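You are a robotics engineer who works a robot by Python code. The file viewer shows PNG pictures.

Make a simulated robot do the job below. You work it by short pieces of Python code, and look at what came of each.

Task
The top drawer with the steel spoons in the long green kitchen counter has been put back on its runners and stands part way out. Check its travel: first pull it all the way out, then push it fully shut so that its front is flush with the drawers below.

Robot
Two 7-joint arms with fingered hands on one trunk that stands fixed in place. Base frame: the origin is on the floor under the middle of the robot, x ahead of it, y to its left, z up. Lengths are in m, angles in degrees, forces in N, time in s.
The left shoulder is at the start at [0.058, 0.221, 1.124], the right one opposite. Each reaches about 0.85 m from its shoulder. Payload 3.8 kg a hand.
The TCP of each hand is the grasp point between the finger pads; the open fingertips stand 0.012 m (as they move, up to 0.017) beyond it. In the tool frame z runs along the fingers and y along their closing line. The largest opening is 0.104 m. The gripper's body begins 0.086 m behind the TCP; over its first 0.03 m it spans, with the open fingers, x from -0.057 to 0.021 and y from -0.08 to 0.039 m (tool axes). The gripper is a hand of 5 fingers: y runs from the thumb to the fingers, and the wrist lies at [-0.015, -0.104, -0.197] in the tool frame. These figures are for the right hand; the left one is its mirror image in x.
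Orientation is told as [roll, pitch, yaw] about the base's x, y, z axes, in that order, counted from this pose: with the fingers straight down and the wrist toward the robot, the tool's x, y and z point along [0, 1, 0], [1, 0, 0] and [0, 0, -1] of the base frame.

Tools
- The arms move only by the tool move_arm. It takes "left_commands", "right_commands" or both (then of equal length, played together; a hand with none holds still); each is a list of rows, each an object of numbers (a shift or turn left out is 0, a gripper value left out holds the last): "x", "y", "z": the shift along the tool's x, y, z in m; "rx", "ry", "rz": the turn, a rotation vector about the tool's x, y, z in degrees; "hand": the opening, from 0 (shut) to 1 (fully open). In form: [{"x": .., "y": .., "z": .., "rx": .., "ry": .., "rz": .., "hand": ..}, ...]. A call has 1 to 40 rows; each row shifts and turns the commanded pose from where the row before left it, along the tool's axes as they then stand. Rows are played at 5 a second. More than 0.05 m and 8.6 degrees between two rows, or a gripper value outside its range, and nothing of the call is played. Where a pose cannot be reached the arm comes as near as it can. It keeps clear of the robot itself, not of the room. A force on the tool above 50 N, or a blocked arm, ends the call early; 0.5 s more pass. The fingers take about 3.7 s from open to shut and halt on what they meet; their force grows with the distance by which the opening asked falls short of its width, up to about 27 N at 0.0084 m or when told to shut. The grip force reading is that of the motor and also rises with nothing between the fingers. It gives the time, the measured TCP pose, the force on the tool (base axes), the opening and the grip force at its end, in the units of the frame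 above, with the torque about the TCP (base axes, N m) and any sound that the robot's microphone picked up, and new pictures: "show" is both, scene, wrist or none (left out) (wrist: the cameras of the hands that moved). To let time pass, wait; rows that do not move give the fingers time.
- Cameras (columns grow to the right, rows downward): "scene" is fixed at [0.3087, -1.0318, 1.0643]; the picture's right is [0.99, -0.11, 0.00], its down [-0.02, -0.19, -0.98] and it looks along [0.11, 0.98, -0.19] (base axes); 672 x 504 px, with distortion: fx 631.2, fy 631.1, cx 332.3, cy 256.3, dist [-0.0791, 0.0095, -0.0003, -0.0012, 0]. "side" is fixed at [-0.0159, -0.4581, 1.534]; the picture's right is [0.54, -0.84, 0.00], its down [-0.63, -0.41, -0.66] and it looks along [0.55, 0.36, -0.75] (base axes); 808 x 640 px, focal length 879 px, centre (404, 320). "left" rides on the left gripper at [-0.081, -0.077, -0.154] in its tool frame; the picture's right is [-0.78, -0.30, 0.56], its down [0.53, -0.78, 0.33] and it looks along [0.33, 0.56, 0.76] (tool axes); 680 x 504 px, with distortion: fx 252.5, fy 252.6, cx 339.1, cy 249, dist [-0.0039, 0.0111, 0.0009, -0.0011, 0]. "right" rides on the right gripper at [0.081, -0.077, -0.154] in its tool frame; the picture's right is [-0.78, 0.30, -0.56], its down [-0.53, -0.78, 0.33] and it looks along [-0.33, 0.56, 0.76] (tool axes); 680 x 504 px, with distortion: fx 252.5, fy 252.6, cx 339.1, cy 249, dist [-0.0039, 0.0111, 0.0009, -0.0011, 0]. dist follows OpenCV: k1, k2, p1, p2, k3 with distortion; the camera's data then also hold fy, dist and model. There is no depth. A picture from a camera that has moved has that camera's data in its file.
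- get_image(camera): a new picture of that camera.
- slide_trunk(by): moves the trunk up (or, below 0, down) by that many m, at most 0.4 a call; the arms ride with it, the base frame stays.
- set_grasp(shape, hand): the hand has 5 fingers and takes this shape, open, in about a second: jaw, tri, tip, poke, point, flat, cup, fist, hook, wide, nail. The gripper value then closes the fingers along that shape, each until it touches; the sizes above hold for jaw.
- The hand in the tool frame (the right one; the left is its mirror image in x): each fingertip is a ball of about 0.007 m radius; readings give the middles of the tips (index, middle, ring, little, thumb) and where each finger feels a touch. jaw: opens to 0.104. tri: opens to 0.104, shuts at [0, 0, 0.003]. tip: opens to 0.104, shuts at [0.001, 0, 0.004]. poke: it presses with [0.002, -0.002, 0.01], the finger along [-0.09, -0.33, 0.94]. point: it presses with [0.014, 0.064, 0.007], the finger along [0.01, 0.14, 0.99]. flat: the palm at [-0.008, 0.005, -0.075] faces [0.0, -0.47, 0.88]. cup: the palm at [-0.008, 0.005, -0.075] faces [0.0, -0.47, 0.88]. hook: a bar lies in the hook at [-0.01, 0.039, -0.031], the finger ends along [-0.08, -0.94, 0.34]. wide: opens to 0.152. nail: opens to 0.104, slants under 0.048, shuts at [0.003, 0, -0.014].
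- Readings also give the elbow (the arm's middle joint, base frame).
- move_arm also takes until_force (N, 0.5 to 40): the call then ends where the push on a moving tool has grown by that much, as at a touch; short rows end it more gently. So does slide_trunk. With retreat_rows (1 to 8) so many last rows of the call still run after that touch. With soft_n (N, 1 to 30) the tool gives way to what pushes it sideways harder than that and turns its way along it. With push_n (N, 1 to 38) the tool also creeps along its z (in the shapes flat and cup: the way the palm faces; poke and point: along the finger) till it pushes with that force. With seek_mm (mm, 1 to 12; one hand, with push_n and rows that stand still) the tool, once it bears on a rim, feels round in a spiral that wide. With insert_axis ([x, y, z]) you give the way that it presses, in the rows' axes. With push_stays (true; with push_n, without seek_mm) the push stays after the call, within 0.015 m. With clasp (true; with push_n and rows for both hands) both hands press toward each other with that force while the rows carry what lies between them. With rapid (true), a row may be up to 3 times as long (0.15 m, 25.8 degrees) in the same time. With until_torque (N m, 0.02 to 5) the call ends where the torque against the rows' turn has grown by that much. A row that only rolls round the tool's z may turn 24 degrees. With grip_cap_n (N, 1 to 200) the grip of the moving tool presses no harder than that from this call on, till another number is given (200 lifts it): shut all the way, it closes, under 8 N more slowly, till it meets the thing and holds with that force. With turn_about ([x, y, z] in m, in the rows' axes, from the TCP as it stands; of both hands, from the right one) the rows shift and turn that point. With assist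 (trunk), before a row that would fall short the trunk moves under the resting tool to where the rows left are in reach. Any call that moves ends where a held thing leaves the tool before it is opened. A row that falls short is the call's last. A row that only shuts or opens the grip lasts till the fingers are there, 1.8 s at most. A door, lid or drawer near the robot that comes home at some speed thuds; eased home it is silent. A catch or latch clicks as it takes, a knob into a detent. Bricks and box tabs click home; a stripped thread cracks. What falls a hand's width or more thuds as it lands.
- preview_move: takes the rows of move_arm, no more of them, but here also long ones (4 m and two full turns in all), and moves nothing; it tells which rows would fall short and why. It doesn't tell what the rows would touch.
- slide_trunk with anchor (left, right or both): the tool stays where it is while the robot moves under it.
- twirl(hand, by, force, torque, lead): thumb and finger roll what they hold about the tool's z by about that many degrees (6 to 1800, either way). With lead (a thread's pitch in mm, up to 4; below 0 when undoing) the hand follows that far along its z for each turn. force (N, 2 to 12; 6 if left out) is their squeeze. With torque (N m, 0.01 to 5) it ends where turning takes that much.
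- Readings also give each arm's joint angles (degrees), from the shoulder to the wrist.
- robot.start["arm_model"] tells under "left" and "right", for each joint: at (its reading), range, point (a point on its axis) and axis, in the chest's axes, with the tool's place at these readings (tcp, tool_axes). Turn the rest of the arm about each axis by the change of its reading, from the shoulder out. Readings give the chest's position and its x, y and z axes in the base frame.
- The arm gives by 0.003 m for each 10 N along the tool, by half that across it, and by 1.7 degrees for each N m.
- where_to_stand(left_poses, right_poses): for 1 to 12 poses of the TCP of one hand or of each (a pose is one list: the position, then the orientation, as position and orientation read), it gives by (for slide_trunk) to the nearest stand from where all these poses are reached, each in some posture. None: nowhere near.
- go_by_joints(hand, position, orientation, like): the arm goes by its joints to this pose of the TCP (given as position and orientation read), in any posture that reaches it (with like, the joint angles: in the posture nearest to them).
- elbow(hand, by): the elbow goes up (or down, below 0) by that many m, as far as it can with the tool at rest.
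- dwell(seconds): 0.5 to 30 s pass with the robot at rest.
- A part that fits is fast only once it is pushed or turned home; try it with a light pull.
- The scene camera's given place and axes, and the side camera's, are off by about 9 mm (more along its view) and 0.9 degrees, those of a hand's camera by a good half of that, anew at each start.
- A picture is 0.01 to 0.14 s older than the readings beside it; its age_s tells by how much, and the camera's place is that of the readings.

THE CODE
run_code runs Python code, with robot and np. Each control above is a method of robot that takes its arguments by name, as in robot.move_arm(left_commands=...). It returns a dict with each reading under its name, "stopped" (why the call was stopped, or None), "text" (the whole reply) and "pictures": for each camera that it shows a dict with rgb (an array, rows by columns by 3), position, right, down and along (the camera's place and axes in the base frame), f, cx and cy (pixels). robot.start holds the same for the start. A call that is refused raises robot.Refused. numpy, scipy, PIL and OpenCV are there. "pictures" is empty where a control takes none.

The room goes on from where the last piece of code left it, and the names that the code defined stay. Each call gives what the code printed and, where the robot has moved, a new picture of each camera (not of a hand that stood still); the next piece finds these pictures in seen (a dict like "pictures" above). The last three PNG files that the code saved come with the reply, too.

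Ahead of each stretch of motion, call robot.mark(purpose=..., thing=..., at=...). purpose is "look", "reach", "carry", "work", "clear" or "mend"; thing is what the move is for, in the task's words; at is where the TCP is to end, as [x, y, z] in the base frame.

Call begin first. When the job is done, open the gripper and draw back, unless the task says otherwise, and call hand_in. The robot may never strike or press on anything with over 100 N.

Request:
begin()

```text
The code runs in /workdir/runs/start0.
clock: 0.0
left_position: [0.496, -0.0389, 1.044]
left_orientation: [0.0, -0.1, 0.0]
left_ft_force: [-0.4, 0.6, 0.0]
left_wrist_torque: [0.02, 0.0, 0.04]
left_opening: 0.1035
left_grip_force: 0.1
left_shape: jaw
left_fingertips: [[-0.0061, 0.0584, 0.003], [0.0106, 0.0601, 0.0035], [0.0284, 0.0595, 0.0003], [0.0428, 0.0564, -0.0189], [0.0, -0.0584, 0.0019]]
left_joint angles: [82.8, 9.5, -54.1, 104.0, 37.9, -115.2, 64.2]
left_elbow: [0.3454, 0.2457, 1.055]
right_position: [0.3728, -0.4885, 0.8998]
right_orientation: [0.0, 0.0, 0.0]
right_ft_force: [0.8, 0.4, 0.2]
right_wrist_torque: [-0.01, 0.02, -0.01]
right_opening: 0.1037
right_grip_force: 0.0
right_shape: jaw
right_fingertips: [[0.0061, 0.0587, 0.0025], [-0.0113, 0.0598, 0.0051], [-0.0281, 0.059, 0.0004], [-0.0428, 0.0571, -0.0194], [0.0003, -0.0586, 0.0022]]
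right_joint angles: [-24.1, 47.2, 53.8, 122.2, 67.1, -79.3, -4.3]
right_elbow: [-0.0279, -0.4523, 0.9664]
trunk travel left (down, up): [-0.204, 0.252]
chest position: [0.0191, -0.001, 1.1306]
chest axes: [[0.986, 0.0, -0.1665], [0.0, 1.0, 0.0001], [0.1665, -0.0001, 0.986]]
at 0 s; pictures: scene, right, left, side
```

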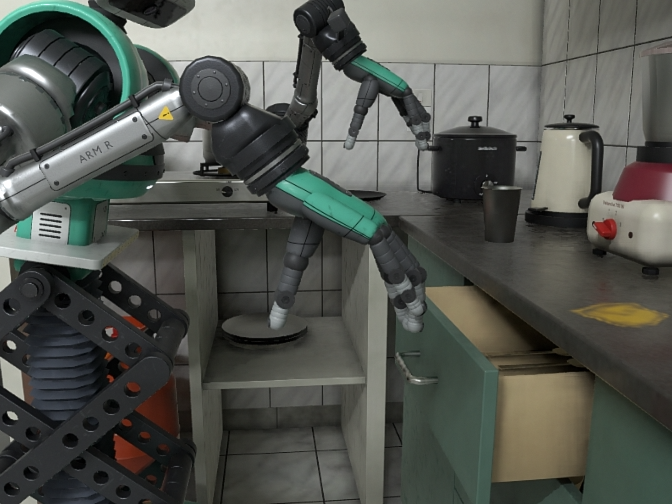

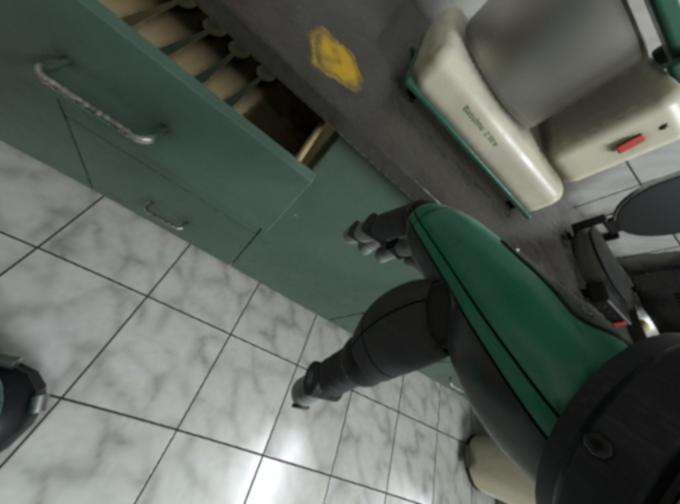

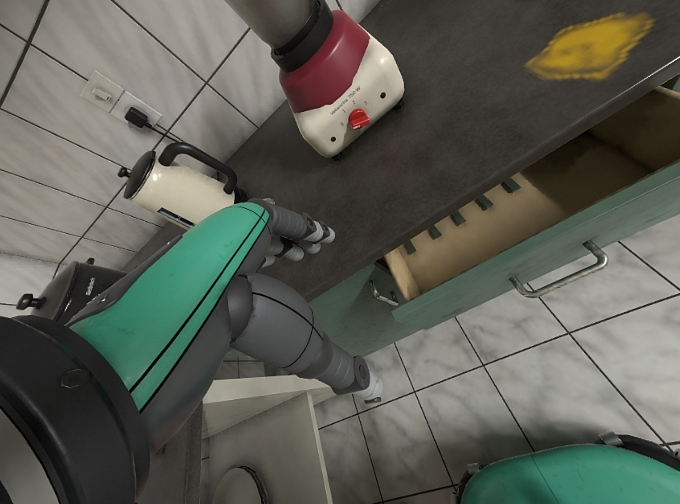

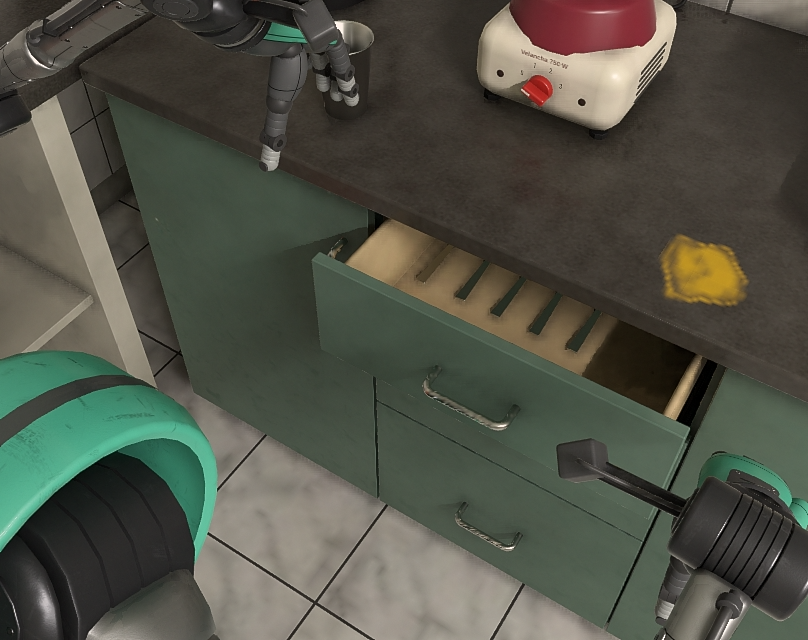

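```python
import cv2, json
from PIL import Image
P=robot.start['pictures']
for k,v in P.items():
    print(k,{a:(b if a!='rgb' else b.shape) for a,b in v.items()})
print(robot.start['arm_model'])
def crop(img,box,s,name):
    x0,y0,x1,y1=box
    im=cv2.resize(img[y0:y1,x0:x1],None,fx=s,fy=s,interpolation=cv2.INTER_CUBIC)
    Image.fromarray(im).save(name)
crop(P['side']['rgb'],(290,190,740,580),3,'side.png')
crop(P['scene']['rgb'],(370,260,620,504),4,'scene.png')
crop(P['left']['rgb'],(350,60,680,350),4,'left.png')
```

```text
scene {'position': array([ 0.3087, -1.0318,  1.0643]), 'right': array([ 0.9934, -0.1148,  0.    ]), 'down': array([-0.0215, -0.1859, -0.9823]), 'along': array([ 0.1127,  0.9758, -0.1871]), 'f': 631.2, 'cx': 332.3, 'cy': 256.3, 'fy': 631.1, 'dist': array([-0.0791,  0.0095, -0.0003, -0.0012,  0.    ]), 'model': 'radial', 'age_s': 0.031, 'rgb': (504, 672, 3)}
right {'position': array([ 0.2953, -0.4051,  1.0561]), 'right': array([ 0.2956, -0.7752,  0.5583]), 'down': array([-0.7771, -0.535 , -0.3314]), 'along': array([ 0.5556, -0.3359, -0.7606]), 'f': 252.5, 'cx': 339.1, 'cy': 249.0, 'fy': 252.6, 'dist': array([-0.0039,  0.0111,  0.0009, -0.0011,  0.    ]), 'model': 'radial', 'age_s': 0.043, 'rgb': (504, 680, 3)}
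left {'position': array([ 0.4184, -0.1189,  1.1985]), 'right': array([-0.2978, -0.7765, -0.5554]), 'down': array([-0.7777,  0.5347, -0.3305]), 'along': array([ 0.5536,  0.3335, -0.7631]), 'f': 252.5, 'cx': 339.1, 'cy': 249.0, 'fy': 252.6, 'dist': array([-0.0039,  0.0111,  0.0009, -0.0011,  0.    ]), 'model': 'radial', 'age_s': 0.054, 'rgb': (504, 680, 3)}
side {'position': array([-0.0159, -0.4581,  1.534 ]), 'right': array([ 0.5439, -0.8392,  0.    ]), 'down': array([-0.6302, -0.4084, -0.6604]), 'along': array([ 0.5542,  0.3592, -0.7509]), 'f': 879.2, 'cx': 404.0, 'cy': 320.0, 'age_s': 0.048, 'rgb': (640, 808, 3)}
{'left': {'at': [82.77, 9.47, -54.08, 104.02, 37.91, -115.17, 64.19], 'range': [[-66.0, 170.0], [-23.0, 147.0], [-147.0, 147.0], [2.0, 144.0], [-164.0, 164.0], [-115.0, 115.0], [-172.0, 172.0]], 'point': [[0.0397, 0.1522, 0.0002], [0.0397, 0.2212, 0.0002], [0.1255, 0.2357, -0.0107], [0.3316, 0.2457, -0.0193], [0.3572, 0.1592, 0.042], [0.3489, -0.0226, 0.171], [0.3889, -0.0225, 0.1332]], 'axis': [[0.0, -1.0, 0.0001], [0.1256, 0.0001, 0.9921], [-0.9786, -0.1646, 0.1239], [-0.0059, -0.5788, -0.8154], [0.0373, 0.8148, -0.5786], [-0.6186, -0.4359, -0.6537], [-0.7261, -0.0005, 0.6875]], 'slides': [False, False, False, False, False, False, False], 'tcp': [0.4847, -0.0375, -0.0061], 'tool_axes': [[-0.0007, 1.0, -0.0001], [0.9861, 0.0007, 0.1662], [0.1662, 0.0001, -0.9861]]}, 'right': {'at': [-24.07, 47.19, 53.82, 122.21, 67.08, -79.34, -4.27], 'range': [[-66.0, 170.0], [-23.0, 147.0], [-147.0, 147.0], [2.0, 144.0], [-164.0, 164.0], [-115.0, 115.0], [-172.0, 172.0]], 'point': [[0.0397, -0.1519, 0.0002], [0.0397, -0.221, 0.0003], [0.0155, -0.2852, -0.0541], [-0.0181, -0.4514, -0.1721], [0.0721, -0.4861, -0.1215], [0.2523, -0.5024, 0.0089], [0.2922, -0.5024, -0.0289]], 'axis':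 [[0.0, -1.0, 0.0001], [-0.9132, 0.0001, 0.4076], [-0.277, -0.7337, -0.6205], [-0.5606, -0.401, 0.7245], [0.8079, -0.073, 0.5848], [-0.0511, -0.9972, -0.0539], [0.7264, -0.0001, -0.6873]], 'slides': [False, False, False, False, False, False, False], 'tcp': [0.3881, -0.4874, -0.1682], 'tool_axes': [[0.0, 1.0, -0.0001], [0.986, 0.0001, 0.1665], [0.1665, -0.0001, -0.986]]}}
at 0 s; pictures: side.png, scene.png, left.png
```

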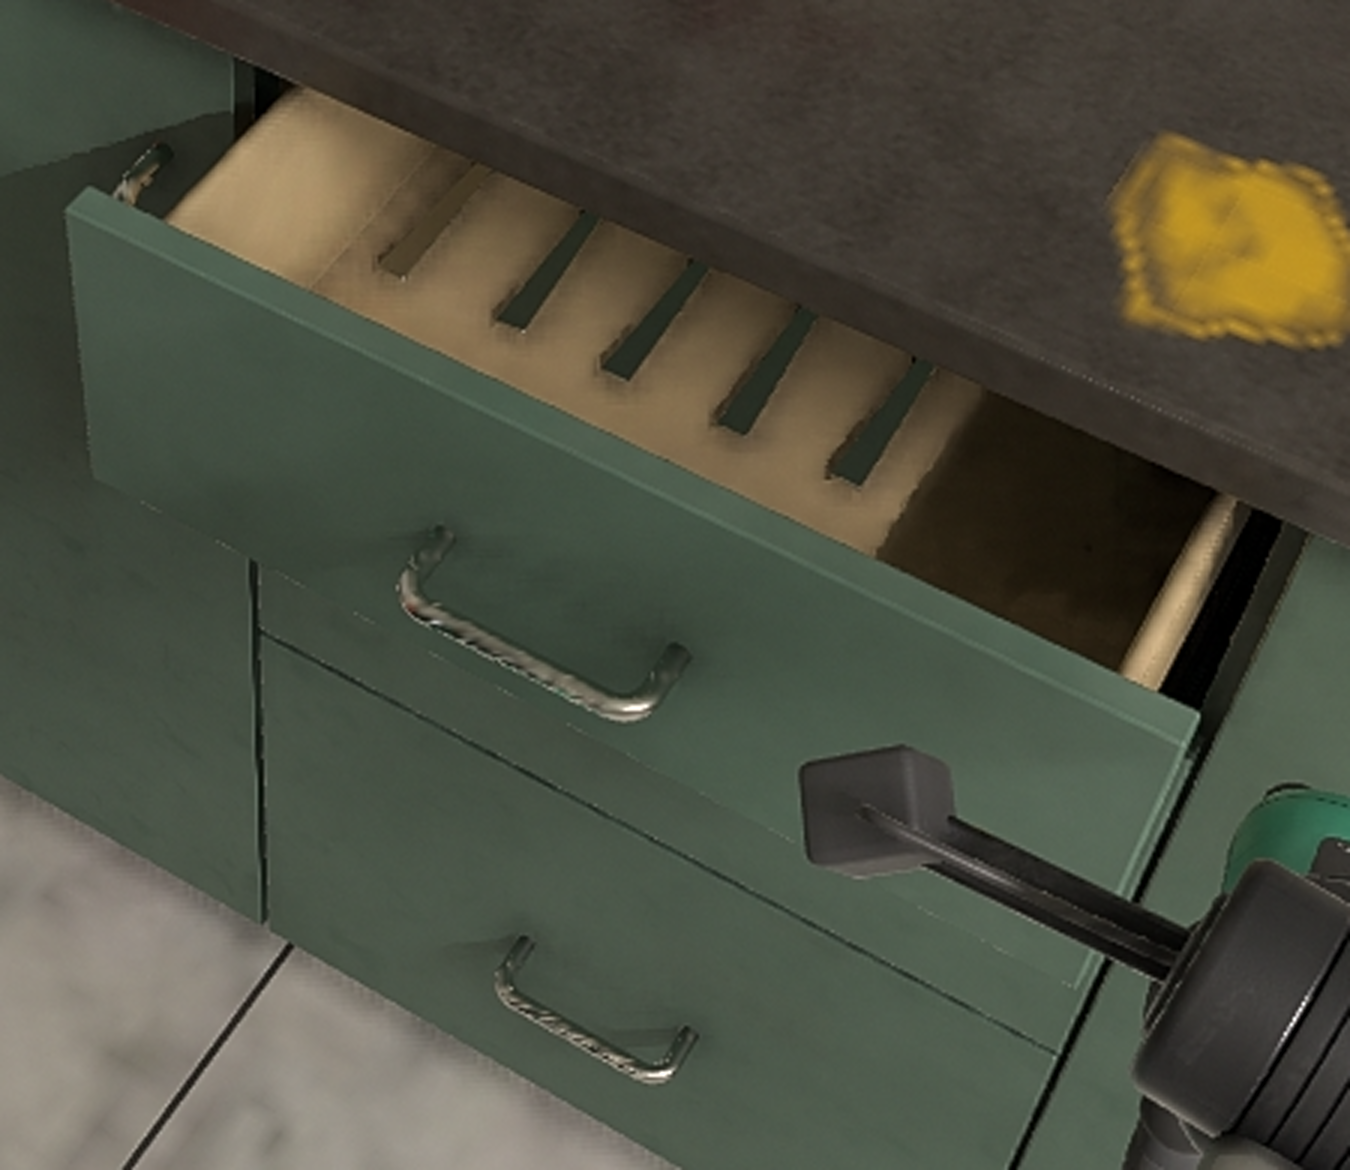

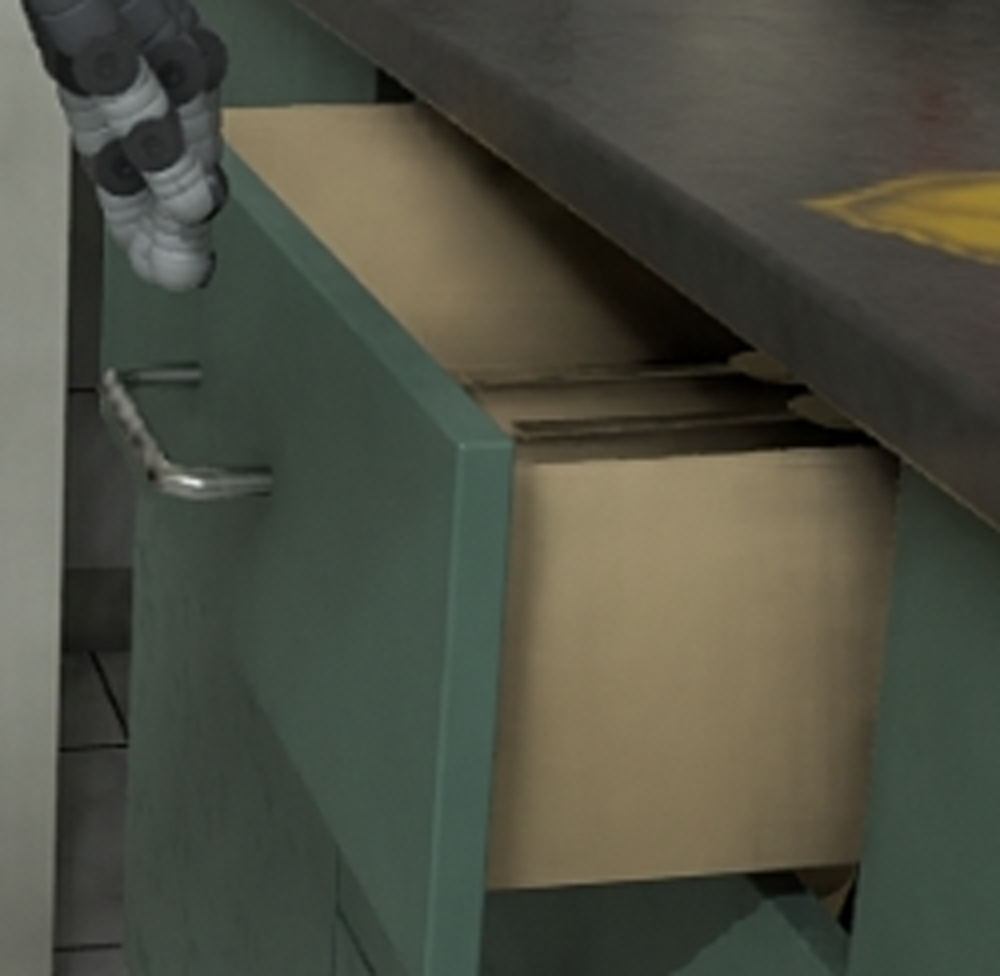

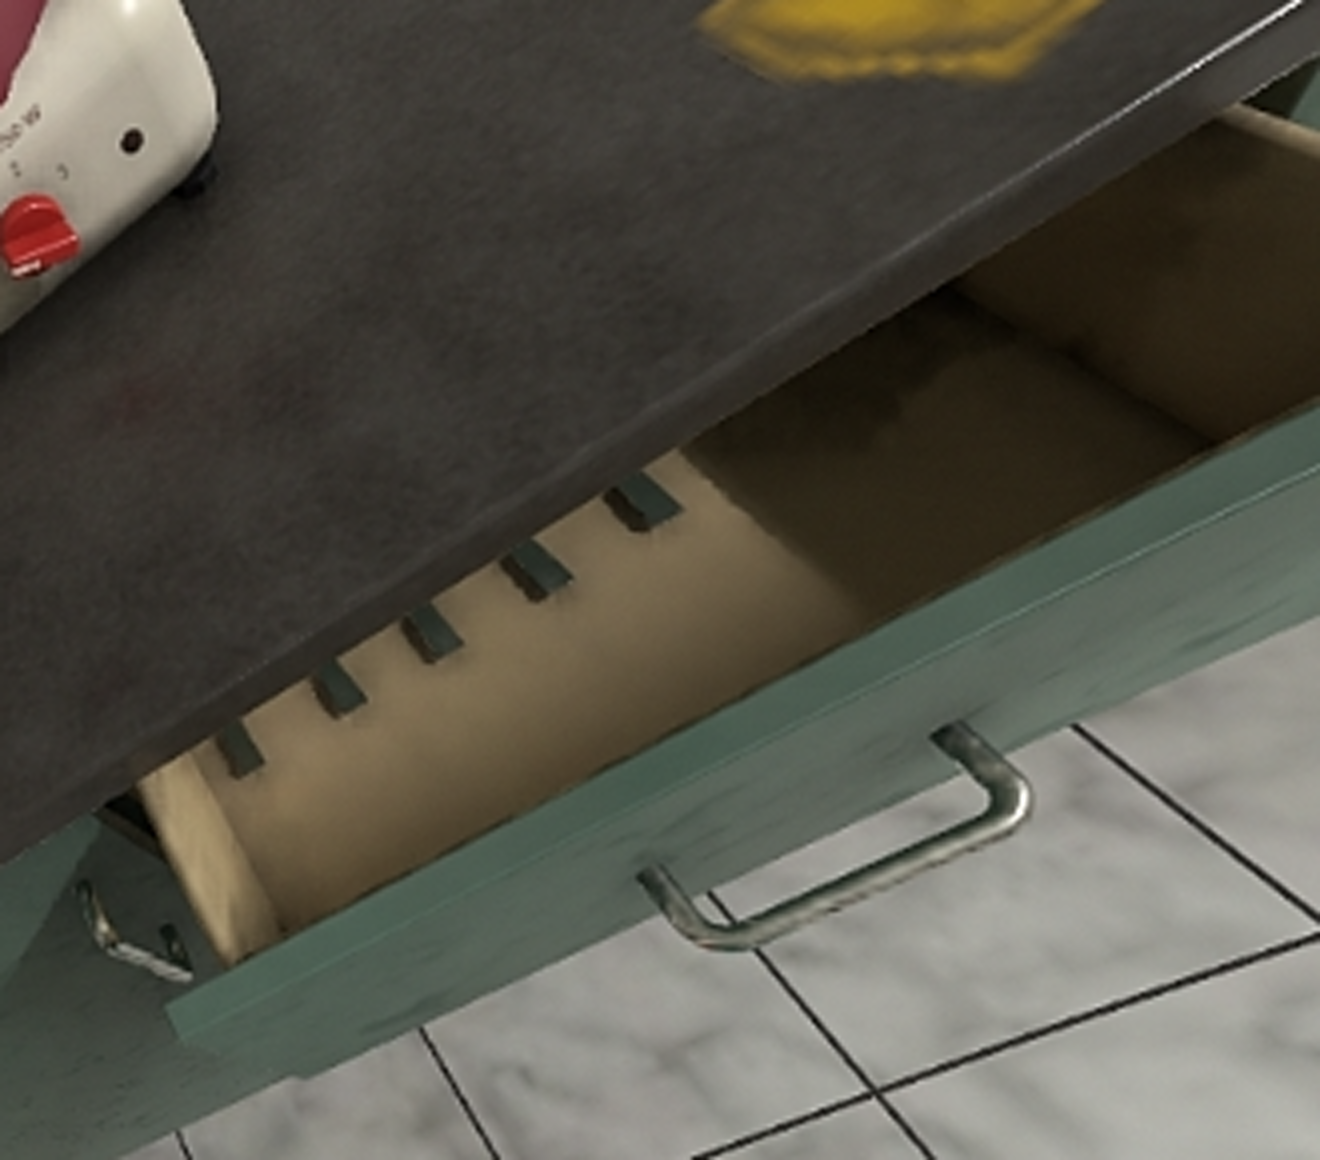

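```python
crop(P['right']['rgb'],(0,0,350,280),4,'right.png')
def ray(c,u,v):
    K=np.array([[c['f'],0,c['cx']],[0,c.get('fy',c['f']),c['cy']],[0,0,1.]])
    d=np.array(c.get('dist',np.zeros(5)),float)
    p=cv2.undistortPoints(np.array([[[u,v]]],float),K,d)[0,0]
    r=p[0]*np.array(c['right'])+p[1]*np.array(c['down'])+np.array(c['along'])
    return np.array(c['position'],float),r/np.linalg.norm(r)
def proj(c,X):
    X=np.atleast_2d(X)-c['position']
    q=np.stack([X@c['right'],X@c['down'],X@c['along']],1)
    K=np.array([[c['f'],0,c['cx']],[0,c.get('fy',c['f']),c['cy']],[0,0,1.]])
    d=np.array(c.get('dist',np.zeros(5)),float)
    return cv2.projectPoints(q.reshape(-1,1,3),np.zeros(3),np.zeros(3),K,d)[0].reshape(-1,2)
def tri(obs,PP=None):
    PP=PP or P
    A=np.zeros((3,3));b=np.zeros(3)
    for k,(u,v) in obs.items():
        o,r=ray(PP[k],u,v);M=np.eye(3)-np.outer(r,r);A+=M;b+=M@o
    X=np.linalg.solve(A,b)
    return X.round(4),{k:(proj(PP[k],X)[0]-obs[k]).round(1) for k in obs}
S=lambda u,v:(290+(u+.5)/3-.5,190+(v+.5)/3-.5)
C=lambda u,v:(370+(u+.5)/4-.5,260+(v+.5)/4-.5)
L=lambda u,v:(350+(u+.5)/4-.5,60+(v+.5)/4-.5)
print('post L',tri({'side':S(443,535),'scene':C(200,374),'left':L(650,875)}))
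print('post R',tri({'side':S(680,653),'scene':C(270,480),'left':L(948,732)}))
print('bend L',tri({'side':S(410,600),'scene':C(110,380),'left':L(715,940)}))
print('bend R',tri({'side':S(635,710),'scene':C(170,483),'left':L(1015,805)}))
print('front top L',tri({'side':S(67,211),'left':L(180,1040)}))
print('front top R',tri({'side':S(1188,748),'scene':C(458,447)}))
```

```text
post L (array([ 0.5255, -0.1646,  0.7503]), {'side': array([9.3, 1.9]), 'scene': array([-9. , -0.4]), 'left': array([-8.2, -2.9])})
post R (array([ 0.525 , -0.2649,  0.7498]), {'side': array([8.9, 2.7]), 'scene': array([-9.1, -1.2]), 'left': array([-10.2,  -2.5])})
bend L (array([ 0.4933, -0.1684,  0.7507]), {'side': array([8.2, 0.8]), 'scene': array([-7.3, -0.3]), 'left': array([-7.1, -1.9])})
bend R (array([ 0.4941, -0.2621,  0.7497]), {'side': array([8. , 2.4]), 'scene': array([-7.4, -1.6]), 'left': array([-9.8, -1.9])})
front top L (array([ 0.5119, -0.0021,  0.8485]), {'side': array([5.5, 0.1]), 'left': array([-2. ,  3.8])})
front top R (array([ 0.5363, -0.4284,  0.8192]), {'side': array([ 2.1, -3.7]), 'scene': array([-3.1,  2.2])})
at 0 s; pictures: right.png
```

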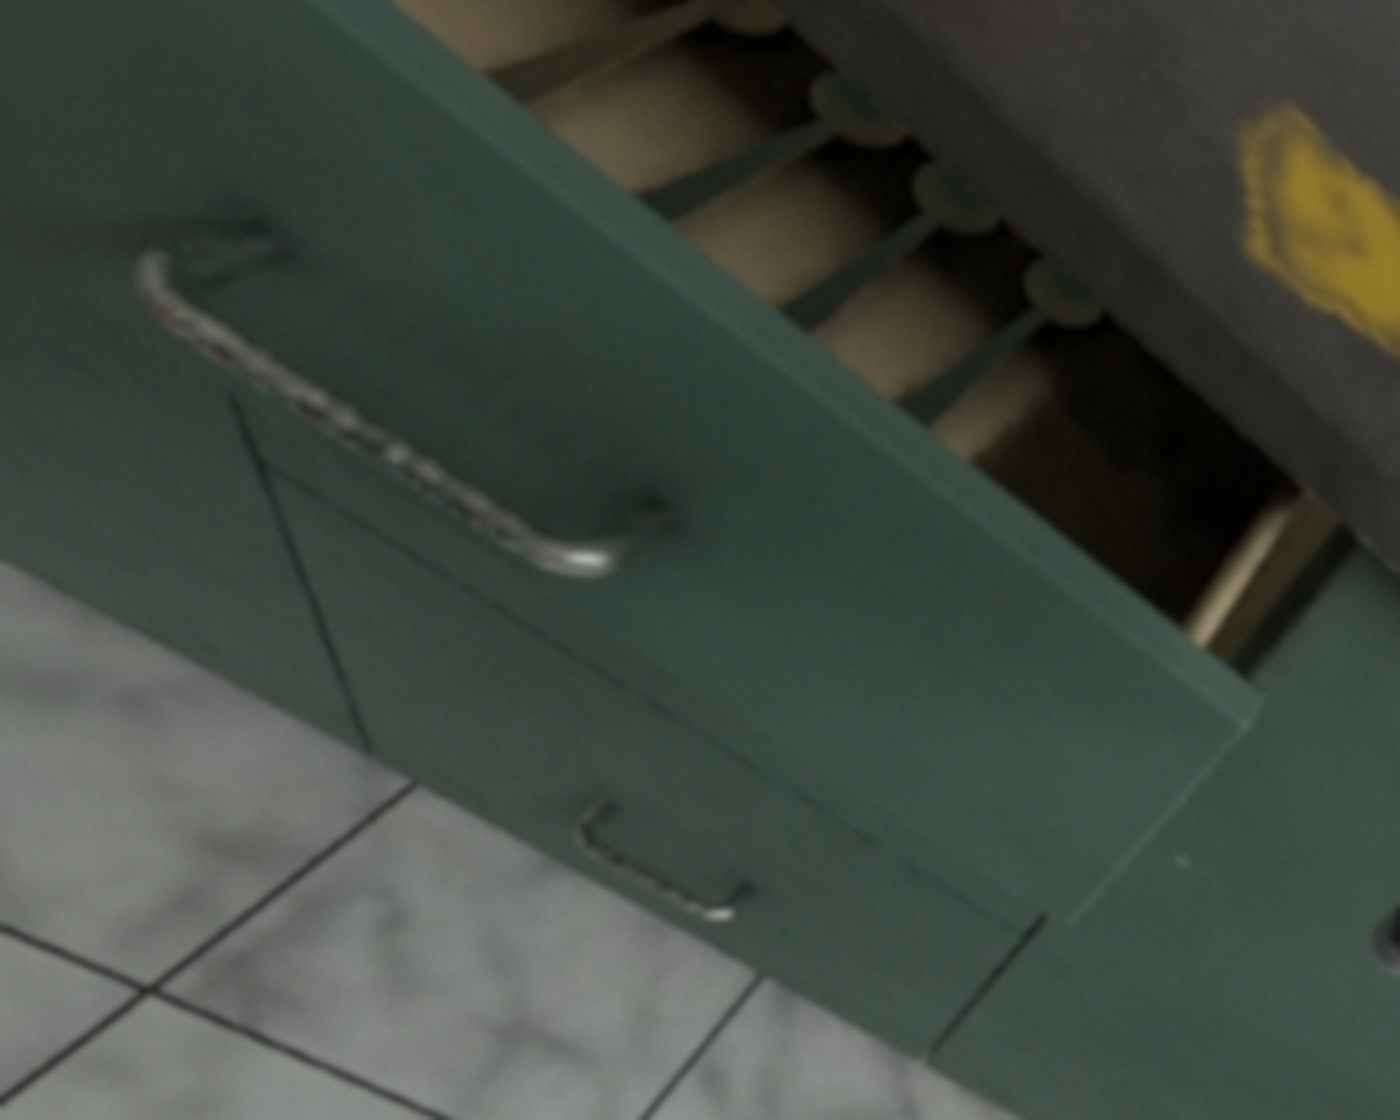

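```python
from scipy.spatial.transform import Rotation as Rot
R0=np.array([[0,1,0],[1,0,0],[0,0,-1.]]).T
def Rof(o): return Rot.from_euler('xyz',o,degrees=True).as_matrix()@R0
def oof(R): return Rot.from_matrix(R@R0.T).as_euler('xyz',degrees=True)
st=robot.start
print(st.keys())
tips={}
for h in ['left','right']:
    tips[h]=np.array(st[h+'_position'])+np.array(st[h+'_fingertips'])@Rof(st[h+'_orientation']).T
def over(c,pts,box,s):
    x0,y0,x1,y1=box
    im=cv2.resize(c['rgb'][y0:y1,x0:x1],None,fx=s,fy=s,interpolation=cv2.INTER_CUBIC)
    for u,v in proj(c,pts):
        cv2.circle(im,(int(round((u-x0+.5)*s-.5)),int(round((v-y0+.5)*s-.5))),3,(255,0,0),-1)
    return im
al=np.vstack([tips['left'],tips['right']])
Image.fromarray(over(P['scene'],al,(250,100,450,350),5)).save('a.png')
Image.fromarray(np.hstack([over(P['left'],tips['left'],(260,200,400,420),5),over(P['right'],tips['right'],(280,200,420,420),5)])).save('b.png')
Image.fromarray(np.hstack([over(P['side'],al,(240,50,380,190),5),over(P['side'],al,(620,500,760,640),5)])).save('c.png')
```

```text
dict_keys(['stopped', 'text', 'clock', 'left_position', 'left_orientation', 'left_ft_force', 'left_wrist_torque', 'left_opening', 'left_grip_force', 'left_shape', 'left_fingertips', 'left_joint angles', 'left_elbow', 'right_position', 'right_orientation', 'right_ft_force', 'right_wrist_torque', 'right_opening', 'right_grip_force', 'right_shape', 'right_fingertips', 'right_joint angles', 'right_elbow', 'trunk travel left (down, up)', 'chest position', 'chest axes', 'pictures', 'arm_model'])
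at 0 s; pictures: a.png, b.png, c.png
```

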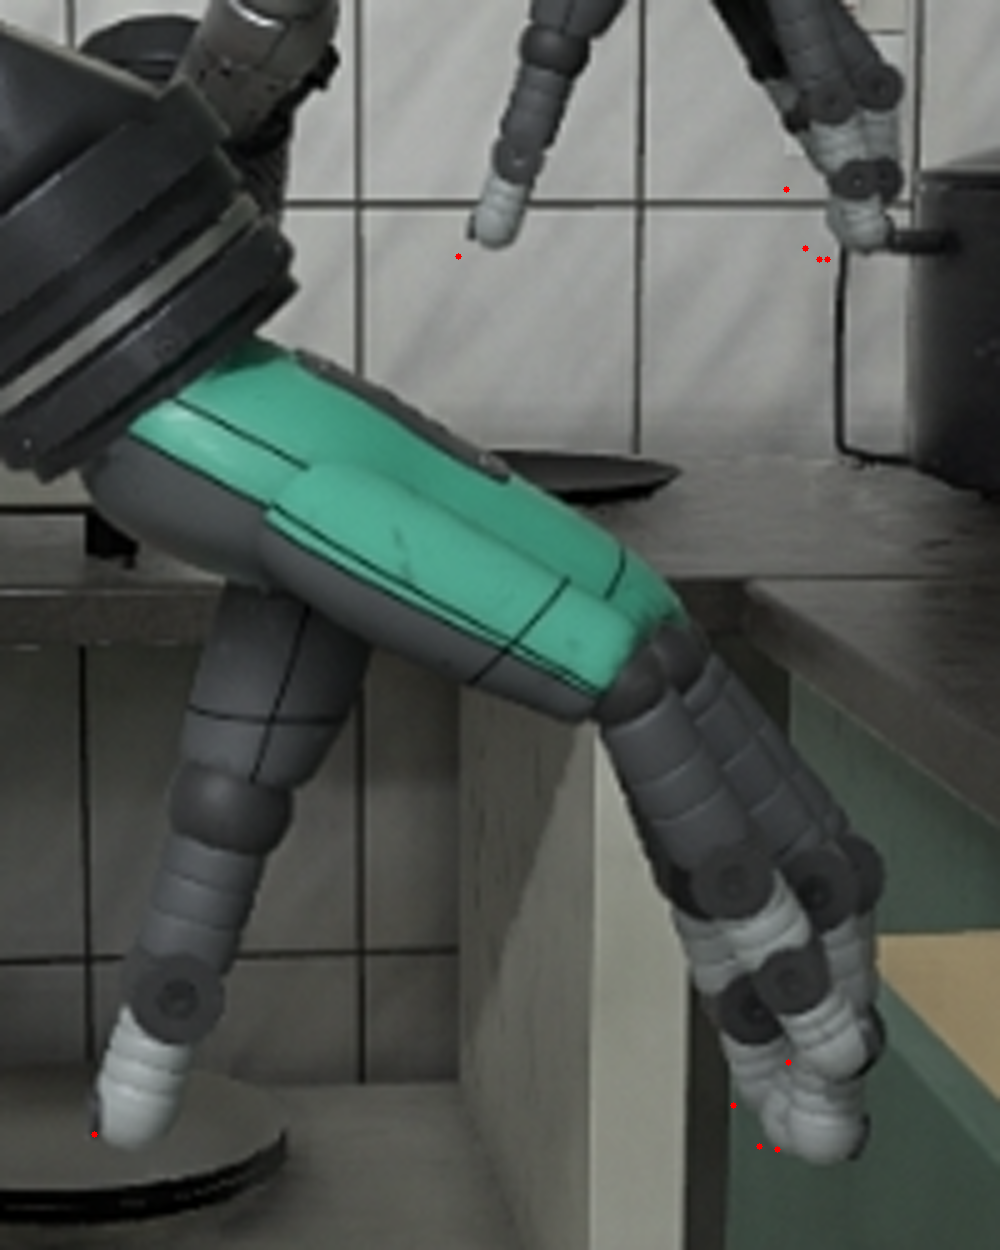

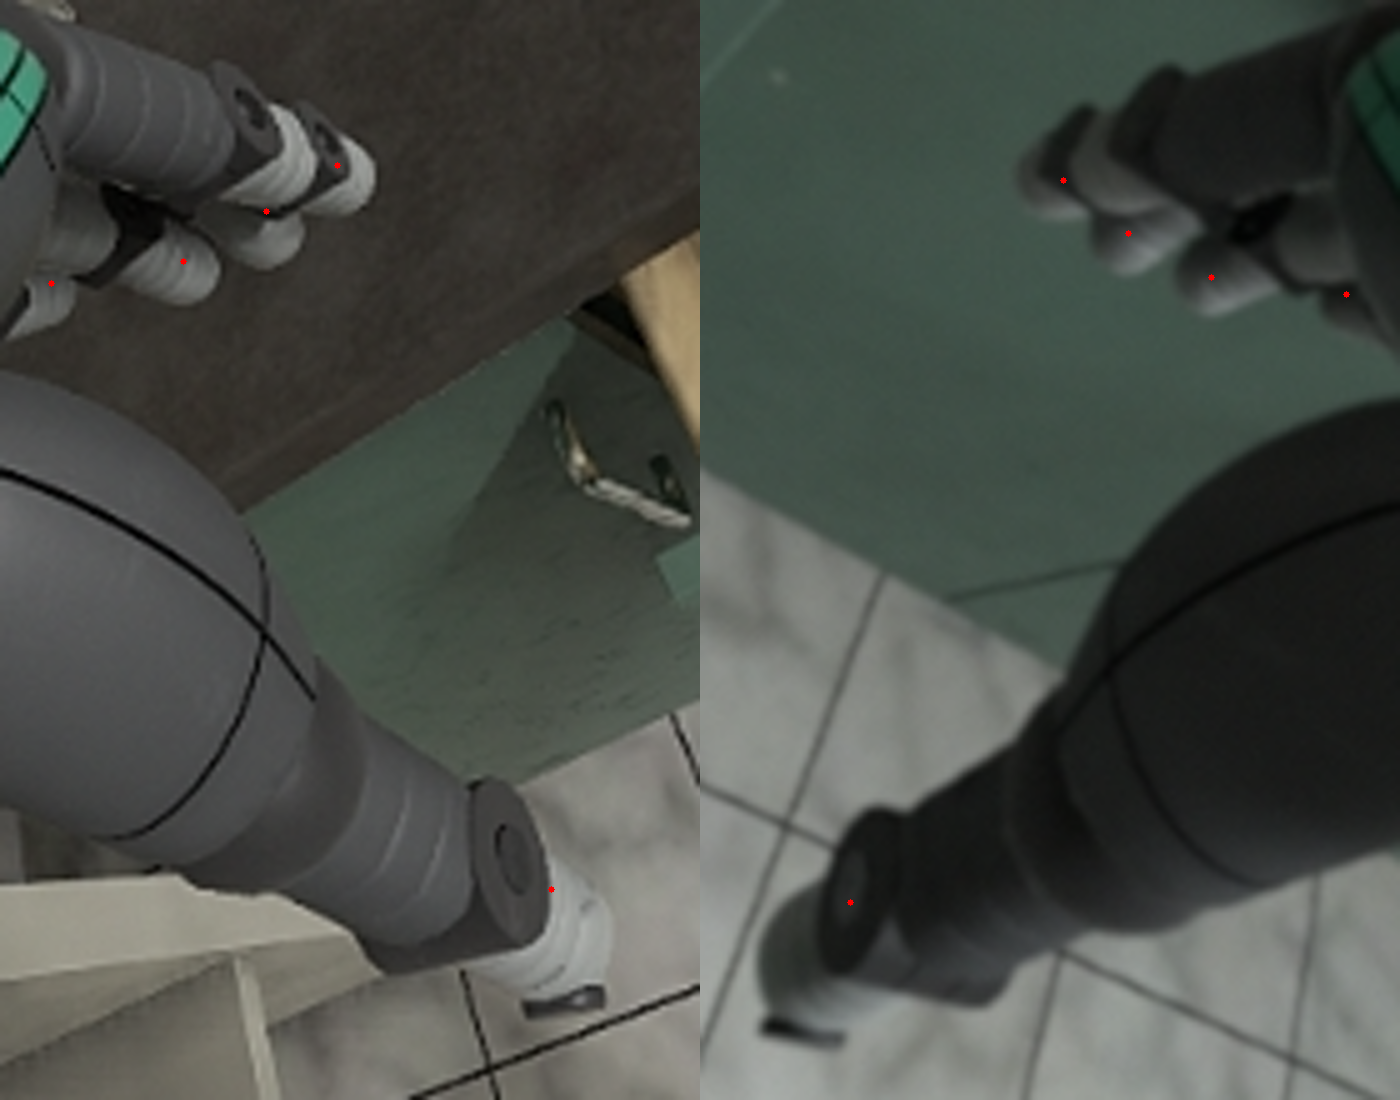

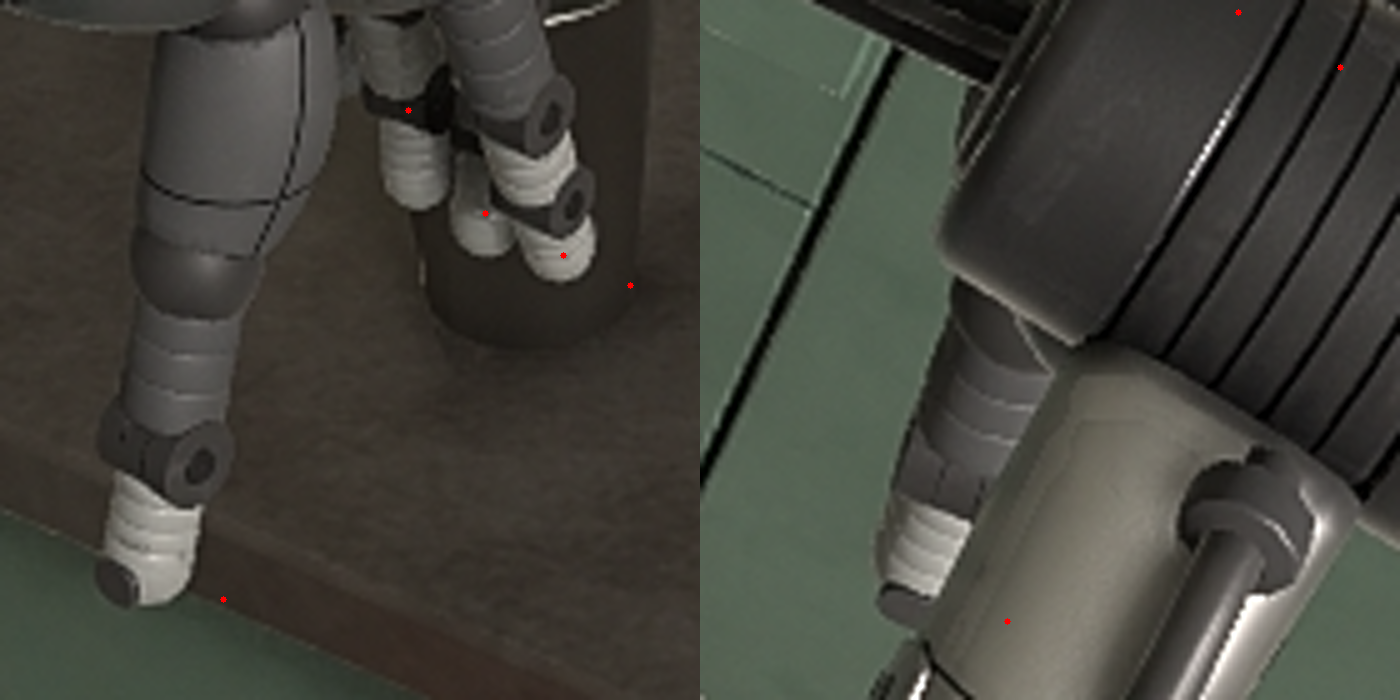

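```python
from scipy.optimize import least_squares
def B(x0,y0,s): return lambda u,v:(x0+(u+.5)/s-.5,y0+(v+.5)/s-.5)
a=B(250,100,5);b1=B(260,200,5);b2=B(280,200,5);c1=B(240,50,5);c2=B(620,500,5);Rr=B(0,0,4)
tl,tr=tips['left'],tips['right']
known=[('scene',tl[4],a(494,226),1),('scene',tl[0],a(866,228),1),('scene',tr[4],a(133,1113),1),('scene',tr[3],a(832,1043),1),('scene',tr[2],a(826,1128),1),
('side',tl[4],c1(150,568),1.5),('side',tl[0],c1(560,247),1.5),('side',tl[1],c1(483,226),1.5),('side',tl[2],c1(414,180),1.5),('side',tr[4],c2(218,585),2),
('left',tl[4],b1(555,945),3),('left',tl[0],b1(338,178),2),('left',tl[1],b1(267,233),2),('left',tl[2],b1(184,268),2),
('right',tr[4],b2(112,970),3),('right',tr[0],b2(355,182),2),('right',tr[1],b2(428,238),2),('right',tr[2],b2(513,279),2)]
# structure params
names=['psi','xf','yc','zh','hw','so','ztop','dw','xc','z3','zb','zl','bw','zbot']
g0=np.array([0,.525,-.215,.75,.05,.033,.83,.21,.64,.25,.1,.4,.047,.67])
def struct(g):
    d=dict(zip(names,g));Rz=Rot.from_euler('z',d['psi']).as_matrix();o=np.array([d['xf'],d['yc'],0])
    T=lambda x,y,z:o+Rz@np.array([x,y,z])
    e=d['xc']-d['xf']
    return {'pL':T(0,d['hw'],d['zh']),'pR':T(0,-d['hw'],d['zh']),'bL':T(-d['so'],d['bw'],d['zh']),'bR':T(-d['so'],-d['bw'],d['zh']),
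     'tL':T(0,d['dw'],d['ztop']),'tR':T(0,-d['dw'],d['ztop']),'uL':T(0,d['dw'],d['zbot']),'uR':T(0,-d['dw'],d['zbot']),
     'p3L':T(e,d['hw'],d['z3']),'p3R':T(e,-d['hw'],d['z3']),'b3L':T(e-d['so'],d['bw'],d['z3']),'b3R':T(e-d['so'],-d['bw'],d['z3']),
     'lL':T(e,d['dw'],d['zl']),'lR':T(e,-d['dw'],d['zl']),'fL':T(e,d['dw'],d['zb']),'fR':T(e,-d['dw'],d['zb'])}
obs={'pL':{'side':S(443,535),'scene':C(200,374),'left':L(650,875),'right':Rr(272,245)},
'pR':{'side':S(680,653),'scene':C(270,480),'left':L(948,732),'right':Rr(660,512)},
'bL':{'side':S(410,600),'scene':C(110,380),'left':L(715,940),'right':Rr(150,275)},
'bR':{'side':S(635,710),'scene':C(170,483),'left':L(1015,805),'right':Rr(580,560)},
'tL':{'side':S(67,211),'left':L(180,1040)},
'tR':{'side':S(1188,748),'scene':C(458,447),'right':Rr(1243,727)},
'uL':{'side':S(94,476)},'uR':{'side':S(1077,988),'right':Rr(1066,928)},
'p3L':{'side':S(526,943),'right':Rr(605,808)},'p3R':{'side':S(690,1033),'right':Rr(748,888)},
'b3L':{'side':S(503,993),'right':Rr(580,835)},'b3R':{'side':S(660,1078),'right':Rr(722,913)},
'lL':{'side':S(260,630),'right':Rr(262,460)},'lR':{'side':S(1057,1054),'right':Rr(1022,937)},
'fL':{'side':S(267,925),'right':Rr(370,752)},'fR':{'side':(607,628),'right':Rr(925,1058)}}
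free={'t1':{'side':(314.5,602.5),'right':Rr(150,990)}}
cams=['scene','side','left','right']
def adj(c,p):
    c=dict(c);Rm=Rot.from_rotvec(p[3:]).as_matrix()
    c['position']=np.array(c['position'])+p[:3]
    for k in ['right','down','along']: c[k]=Rm@np.array(c[k])
    return c
def res(x,verbose=False):
    cc={k:adj(P[k],x[6*i:6*i+6]) for i,k in enumerate(cams)}
    r=[]
    for i,k in enumerate(cams):
        s=1 if i<2 else .6
        r+=list(x[6*i:6*i+3]/(.006*s))+list(x[6*i+3:6*i+6]/np.radians(.6*s))
    for k,X,uv,s in known:
        e=(proj(cc[k],X)[0]-uv);r+=list(e/s)
        if verbose: print(k,e.round(1))
    pts=struct(x[24:])
    for n,o in obs.items():
        for k,uv in o.items():
            e=proj(cc[k],pts[n])[0]-uv;r+=list(e/1.0)
            if verbose: print(n,k,e.round(1))
    return np.array(r)
sol=least_squares(res,np.r_[np.zeros(24),g0],loss='soft_l1',f_scale=2,x_scale=.01)
res(sol.x,True)
cov=np.linalg.inv(sol.jac.T@sol.jac);sd=np.sqrt(np.diag(cov))
for i,k in enumerate(cams): print(k,(sol.x[6*i:6*i+3]*1000).round(1),np.degrees(sol.x[6*i+3:6*i+6]).round(2))
for n,v,s in zip(names,sol.x[24:],sd[24:]): print(n,round(v,4),round(s,4))
CC={k:adj(P[k],sol.x[6*i:6*i+6]) for i,k in enumerate(cams)}
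```

```text
scene [-0.   0.1]
scene [-0.2  0.6]
scene [-0.2 -0.3]
scene [0.6 0.1]
scene [-0.9  0.5]
side [-0.3 -0.5]
side [-0.5  0.8]
side [ 1.5 -1. ]
side [-0.4 -0.2]
side [ 2.5 -2.5]
left [ 0.6 -2.1]
left [0.8 0.7]
left [ 0.4 -1.1]
left [0.1 1.8]
right [ 1.3 -2. ]
right [-0.3 -0.1]
right [-1.1 -0. ]
right [-0.8  1. ]
pL side [1.4 0.7]
pL scene [-0.8  0.3]
pL left [-0.3 -1.1]
pL right [-0.9 -2. ]
pR side [0.2 0.3]
pR scene [-0.3 -0.2]
pR left [-1.1 -0.6]
pR right [ 0.1 -0.6]
bL side [-1.  -1.5]
bL scene [ 0.8 -0. ]
bL left [-0.6  0.5]
bL right [1.8 2.6]
bR side [0.  0.8]
bR scene [ 0.8 -0.4]
bR left [1.4 0.3]
bR right [-0.5  0.3]
tL side [-0.6  0.4]
tL left [-0.   0.5]
tR side [-1.2  0.1]
tR scene [ 0.2 -0.5]
tR right [0.5 0.1]
uL side [-0.6  0.1]
uR side [0.2 0.3]
uR right [ 0.2 -0.4]
p3L side [0.9 0.2]
p3L right [ 1.4 -0.8]
p3R side [0.5 0.5]
p3R right [ 0.3 -0.4]
b3L side [-0.3 -1.2]
b3L right [-0.   0.6]
b3R side [0.2 0.4]
b3R right [-0.7  0.9]
lL side [0.  0.5]
lL right [-0.8 -0.5]
lR side [0.9 0.7]
lR right [ 0.1 -0.1]
fL side [ 0.5 -0.8]
fL right [0.2 0.6]
fR side [-2.7 -0.9]
fR right [-1.2  0.7]
scene [-3.3  6.4 -0.5] [-0.53 -0.14  0.41]
side [ 0.  -4.3 -2.1] [-0.43 -0.03 -0.55]
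left [ 4.5  0.1 -2.7] [ 0.03 -0.34  0.23]
right [ 8.2 -4.6 -6.9] [-0.17  0.21  0.02]
psi -0.0037 0.0027
xf 0.5262 0.001
yc -0.2209 0.0009
zh 0.7451 0.0014
hw 0.0497 0.0004
so 0.0316 0.0006
ztop 0.8247 0.0012
dw 0.2217 0.0007
xc 0.646 0.0026
z3 0.2579 0.0048
zb 0.1172 0.006
zl 0.4165 0.0036
bw 0.048 0.0004
zbot 0.6669 0.0022
at 0 s; pictures: none, as the robot has not moved
```

```python
def onplane(c,uv,ax,val):
    o,r=ray(c,*uv);return o+r*(val-o[ax])/r[ax]
for k,uvs in {'left':[L(860,868),L(872,898),L(866,883)],'side':[S(520,645),S(510,670),S(515,658)],'right':[Rr(370,432)]}.items():
    print(k,[onplane(CC[k],uv,2,.7451).round(4) for uv in uvs])
for z in [.84,.86,.88,.9,.92]:
    print(z,onplane(CC['scene'],(98,260),2,z).round(3),onplane(CC['scene'],(139,229),2,z).round(3))
def rows_to(p0,Ra,p1,Rb,n=1,hand=None):
    out=[];p0=np.array(p0);p1=np.array(p1)
    rv=Rot.from_matrix(Ra.T@Rb).as_rotvec()
    for i in range(n):
        Ri=Ra@Rot.from_rotvec(rv*i/n).as_matrix()
        d=Ri.T@(p1-p0)/n;r=np.degrees(rv/n)
        row=dict(x=d[0],y=d[1],z=d[2],rx=r[0],ry=r[1],rz=r[2])
        if hand is not None: row['hand']=hand
        out.append({k:float(v) for k,v in row.items()})
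    return out
p0=st['right_position'];Ra=Rof(st['right_orientation'])
for pitch in [-30,-45,-60,-75]:
  for sk in [0,20]:
    Rb=Rof([0,pitch,0])@Rot.from_euler('y',sk,degrees=True).as_matrix()
    g=np.array([.491,-.212,.745])
    rows=rows_to(p0,Ra,g,Rb)+rows_to(g,Rb,g-[.32,0,0],Rb,8)
    r=robot.preview_move(right_commands=rows)
    print(pitch,sk,oof(Rb).round(1),(Rb@[-.015,-.104,-.197]).round(3),r['text'])
```

```text
left [array([ 0.497 , -0.2232,  0.7451]), array([ 0.4871, -0.2196,  0.7451]), array([ 0.492 , -0.2214,  0.7451])]
side [array([ 0.4979, -0.2192,  0.7451]), array([ 0.4863, -0.2217,  0.7451]), array([ 0.4919, -0.2206,  0.7451])]
right [array([ 0.4926, -0.2184,  0.7451])]
0.84 [0.012 0.093 0.84 ] [0.016 0.449 0.84 ]
0.86 [ 0.038 -0.007  0.86 ] [0.042 0.318 0.86 ]
0.88 [ 0.064 -0.107  0.88 ] [0.068 0.186 0.88 ]
0.9 [ 0.09  -0.207  0.9  ] [0.094 0.054 0.9  ]
0.92 [ 0.117 -0.307  0.92 ] [ 0.12  -0.078  0.92 ]
-30 0 [  0. -30.   0.] [-0.189 -0.015  0.119] every row is in reach
right fingertips at the last pose, as now bent (base frame): [[0.223, -0.205, 0.772], [0.225, -0.222, 0.772], [0.223, -0.239, 0.775], [0.211, -0.254, 0.79], [0.121, -0.211, 0.714]]
-30 20 [ 20. -30.   0.] [-0.18  -0.081  0.104] right hand would fall short: row 9 (row 9: the arm would meet the robot's body; short by 0.032 m and 0.0 degrees; another posture of the arm reaches the last pose; with assist the robot looks for a place from which the rows are in reach)
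right fingertips at the last pose, as now bent (base frame): [[0.222, -0.205, 0.774], [0.226, -0.22, 0.768], [0.228, -0.238, 0.767], [0.219, -0.258, 0.777], [0.121, -0.211, 0.714]]
-45 0 [  0. -45.   0.] [-0.213 -0.015  0.066] every row is in reach
right fingertips at the last pose, as now bent (base frame): [[0.214, -0.205, 0.784], [0.216, -0.222, 0.784], [0.213, -0.239, 0.787], [0.198, -0.254, 0.799], [0.131, -0.211, 0.702]]
-45 20 [ 20. -45.   0.] [-0.201 -0.081  0.054] every row is in reach
right fingertips at the last pose, as now bent (base frame): [[0.213, -0.204, 0.786], [0.218, -0.22, 0.782], [0.22, -0.237, 0.78], [0.209, -0.258, 0.788], [0.131, -0.21, 0.702]]
-60 0 [  0. -60.   0.] [-0.223 -0.015  0.008] every row is in reach
right fingertips at the last pose, as now bent (base frame): [[0.203, -0.205, 0.794], [0.205, -0.222, 0.794], [0.201, -0.239, 0.796], [0.184, -0.254, 0.804], [0.144, -0.211, 0.693]]
-60 20 [ 20. -60.  -0.] [-0.208 -0.081 -0.   ] every row is in reach
right fingertips at the last pose, as now bent (base frame): [[0.201, -0.205, 0.795], [0.207, -0.221, 0.793], [0.209, -0.238, 0.792], [0.197, -0.258, 0.796], [0.143, -0.211, 0.693]]
-75 0 [  0. -75.   0.] [-0.217 -0.015 -0.049] every row is in reach
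right fingertips at the last pose, as now bent (base frame): [[0.189, -0.205, 0.8], [0.191, -0.222, 0.801], [0.187, -0.239, 0.802], [0.168, -0.254, 0.805], [0.158, -0.211, 0.687]]
-75 20 [ 20. -75.   0.] [-0.201 -0.081 -0.054] every row is in reach
right fingertips at the last pose, as now bent (base frame): [[0.187, -0.204, 0.801], [0.194, -0.22, 0.8], [0.196, -0.237, 0.799], [0.183, -0.258, 0.801], [0.158, -0.21, 0.687]]
at 0 s; pictures: scene, side
```

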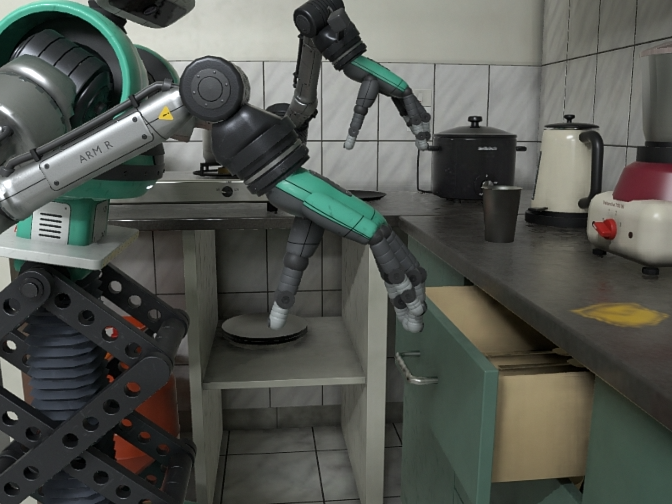

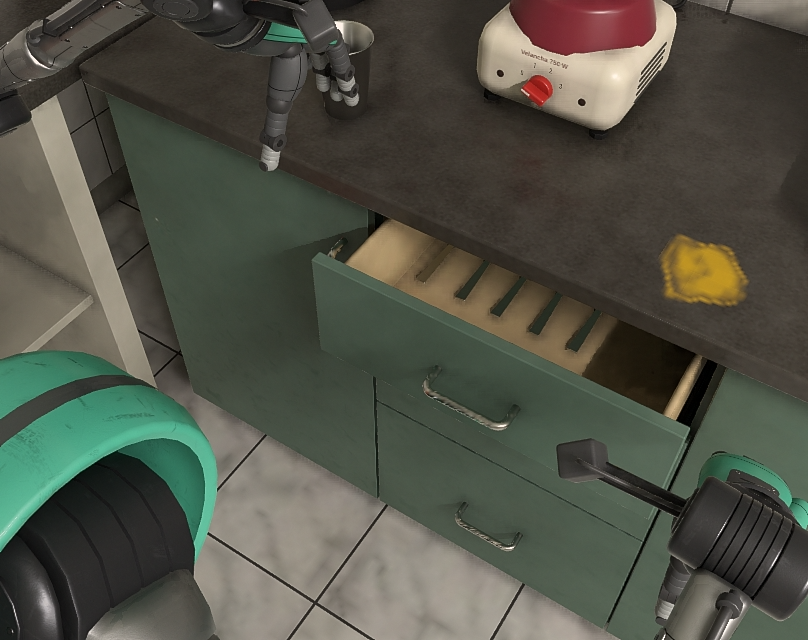

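```python
def path_rows(p0,Ra,poses,hands=None):
    out=[];p=np.array(p0,float);R=Ra
    for i,(q,Q) in enumerate(poses):
        d=R.T@(np.array(q)-p);r=np.degrees(Rot.from_matrix(R.T@Q).as_rotvec())
        row=dict(x=d[0],y=d[1],z=d[2],rx=r[0],ry=r[1],rz=r[2])
        if hands is not None: row['hand']=hands[i] if hasattr(hands,'__len__') else hands
        out.append({k:float(v) for k,v in row.items()});p=np.array(q,float);R=Q
    return out
def ease(p0,Ra,p1,Rb,n):
    rv=Rot.from_matrix(Ra.T@Rb).as_rotvec();p0=np.array(p0,float);p1=np.array(p1,float)
    s=[(1-np.cos(np.pi*(i+1)/n))/2 for i in range(n)]
    return [(p0+(p1-p0)*t,Ra@Rot.from_rotvec(rv*t).as_matrix()) for t in s]
Rg=Rof([0,-50,0]);g=np.array([.492,-.204,.745]);pre=g-.045*Rg[:,2]
rows=path_rows(p0,Ra,ease(p0,Ra,pre,Rg,14),0.31)
pv=robot.preview_move(right_commands=rows+rows_to(pre,Rg,g,Rg)+rows_to(g,Rg,g-[.32,0,0],Rg,8)+rows_to(g-[.32,0,0],Rg,g+[.13,0,0],Rg,10))
print(pv['text'])
if pv['text'].startswith('every row is in reach'):
    robot.mark(purpose='reach',thing='handle of the top drawer with the steel spoons',at=g.tolist())
    r=robot.move_arm(right_commands=rows)
    print(r['text'])
```

```text
every row is in reach
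right fingertips at the last pose, as now bent (base frame): [[0.662, -0.197, 0.787], [0.664, -0.214, 0.787], [0.66, -0.231, 0.79], [0.645, -0.246, 0.801], [0.586, -0.203, 0.698]]
clock: 3.2
left_position: [0.4962, -0.0388, 1.0437]
left_orientation: [0.0, -0.1, 0.0]
left_ft_force: [-0.2, -0.8, 0.4]
left_wrist_torque: [0.02, -0.03, 0.02]
left_opening: 0.1035
left_grip_force: 0.2
left_shape: jaw
left_fingertips: [[-0.0061, 0.0584, 0.003], [0.0106, 0.0601, 0.0035], [0.0284, 0.0595, 0.0003], [0.0428, 0.0564, -0.0189], [0.0, -0.0584, 0.0019]]
left_joint angles: [82.7, 9.5, -54.1, 104.0, 37.9, -115.1, 64.2]
left_elbow: [0.3454, 0.2457, 1.055]
right_position: [0.4581, -0.2036, 0.7743]
right_orientation: [0.3, -50.0, -0.2]
right_ft_force: [0.0, 0.3, -0.5]
right_wrist_torque: [0.02, 0.05, 0.02]
right_opening: 0.0317
right_grip_force: 0.1
right_shape: jaw
right_fingertips: [[0.0063, 0.0232, 0.0033], [-0.0106, 0.0224, 0.004], [-0.0278, 0.0237, 0.0001], [-0.0414, 0.0259, -0.0117], [0.0003, -0.0238, 0.0031]]
right_joint angles: [-25.6, -0.5, -0.3, 122.1, 2.9, 0.1, -3.2]
right_elbow: [-0.0838, -0.2161, 0.8702]
right joints allow a turn about the tool's z of: [0.0, -80.0]
trunk travel left (down, up): [-0.204, 0.252]
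chest position: [0.019, -0.0007, 1.1307]
chest axes: [[0.9861, 0.0, -0.1664], [0.0, 1.0, -0.0001], [0.1664, 0.0001, 0.9861]]
at 3 s; pictures: scene, right, side
```

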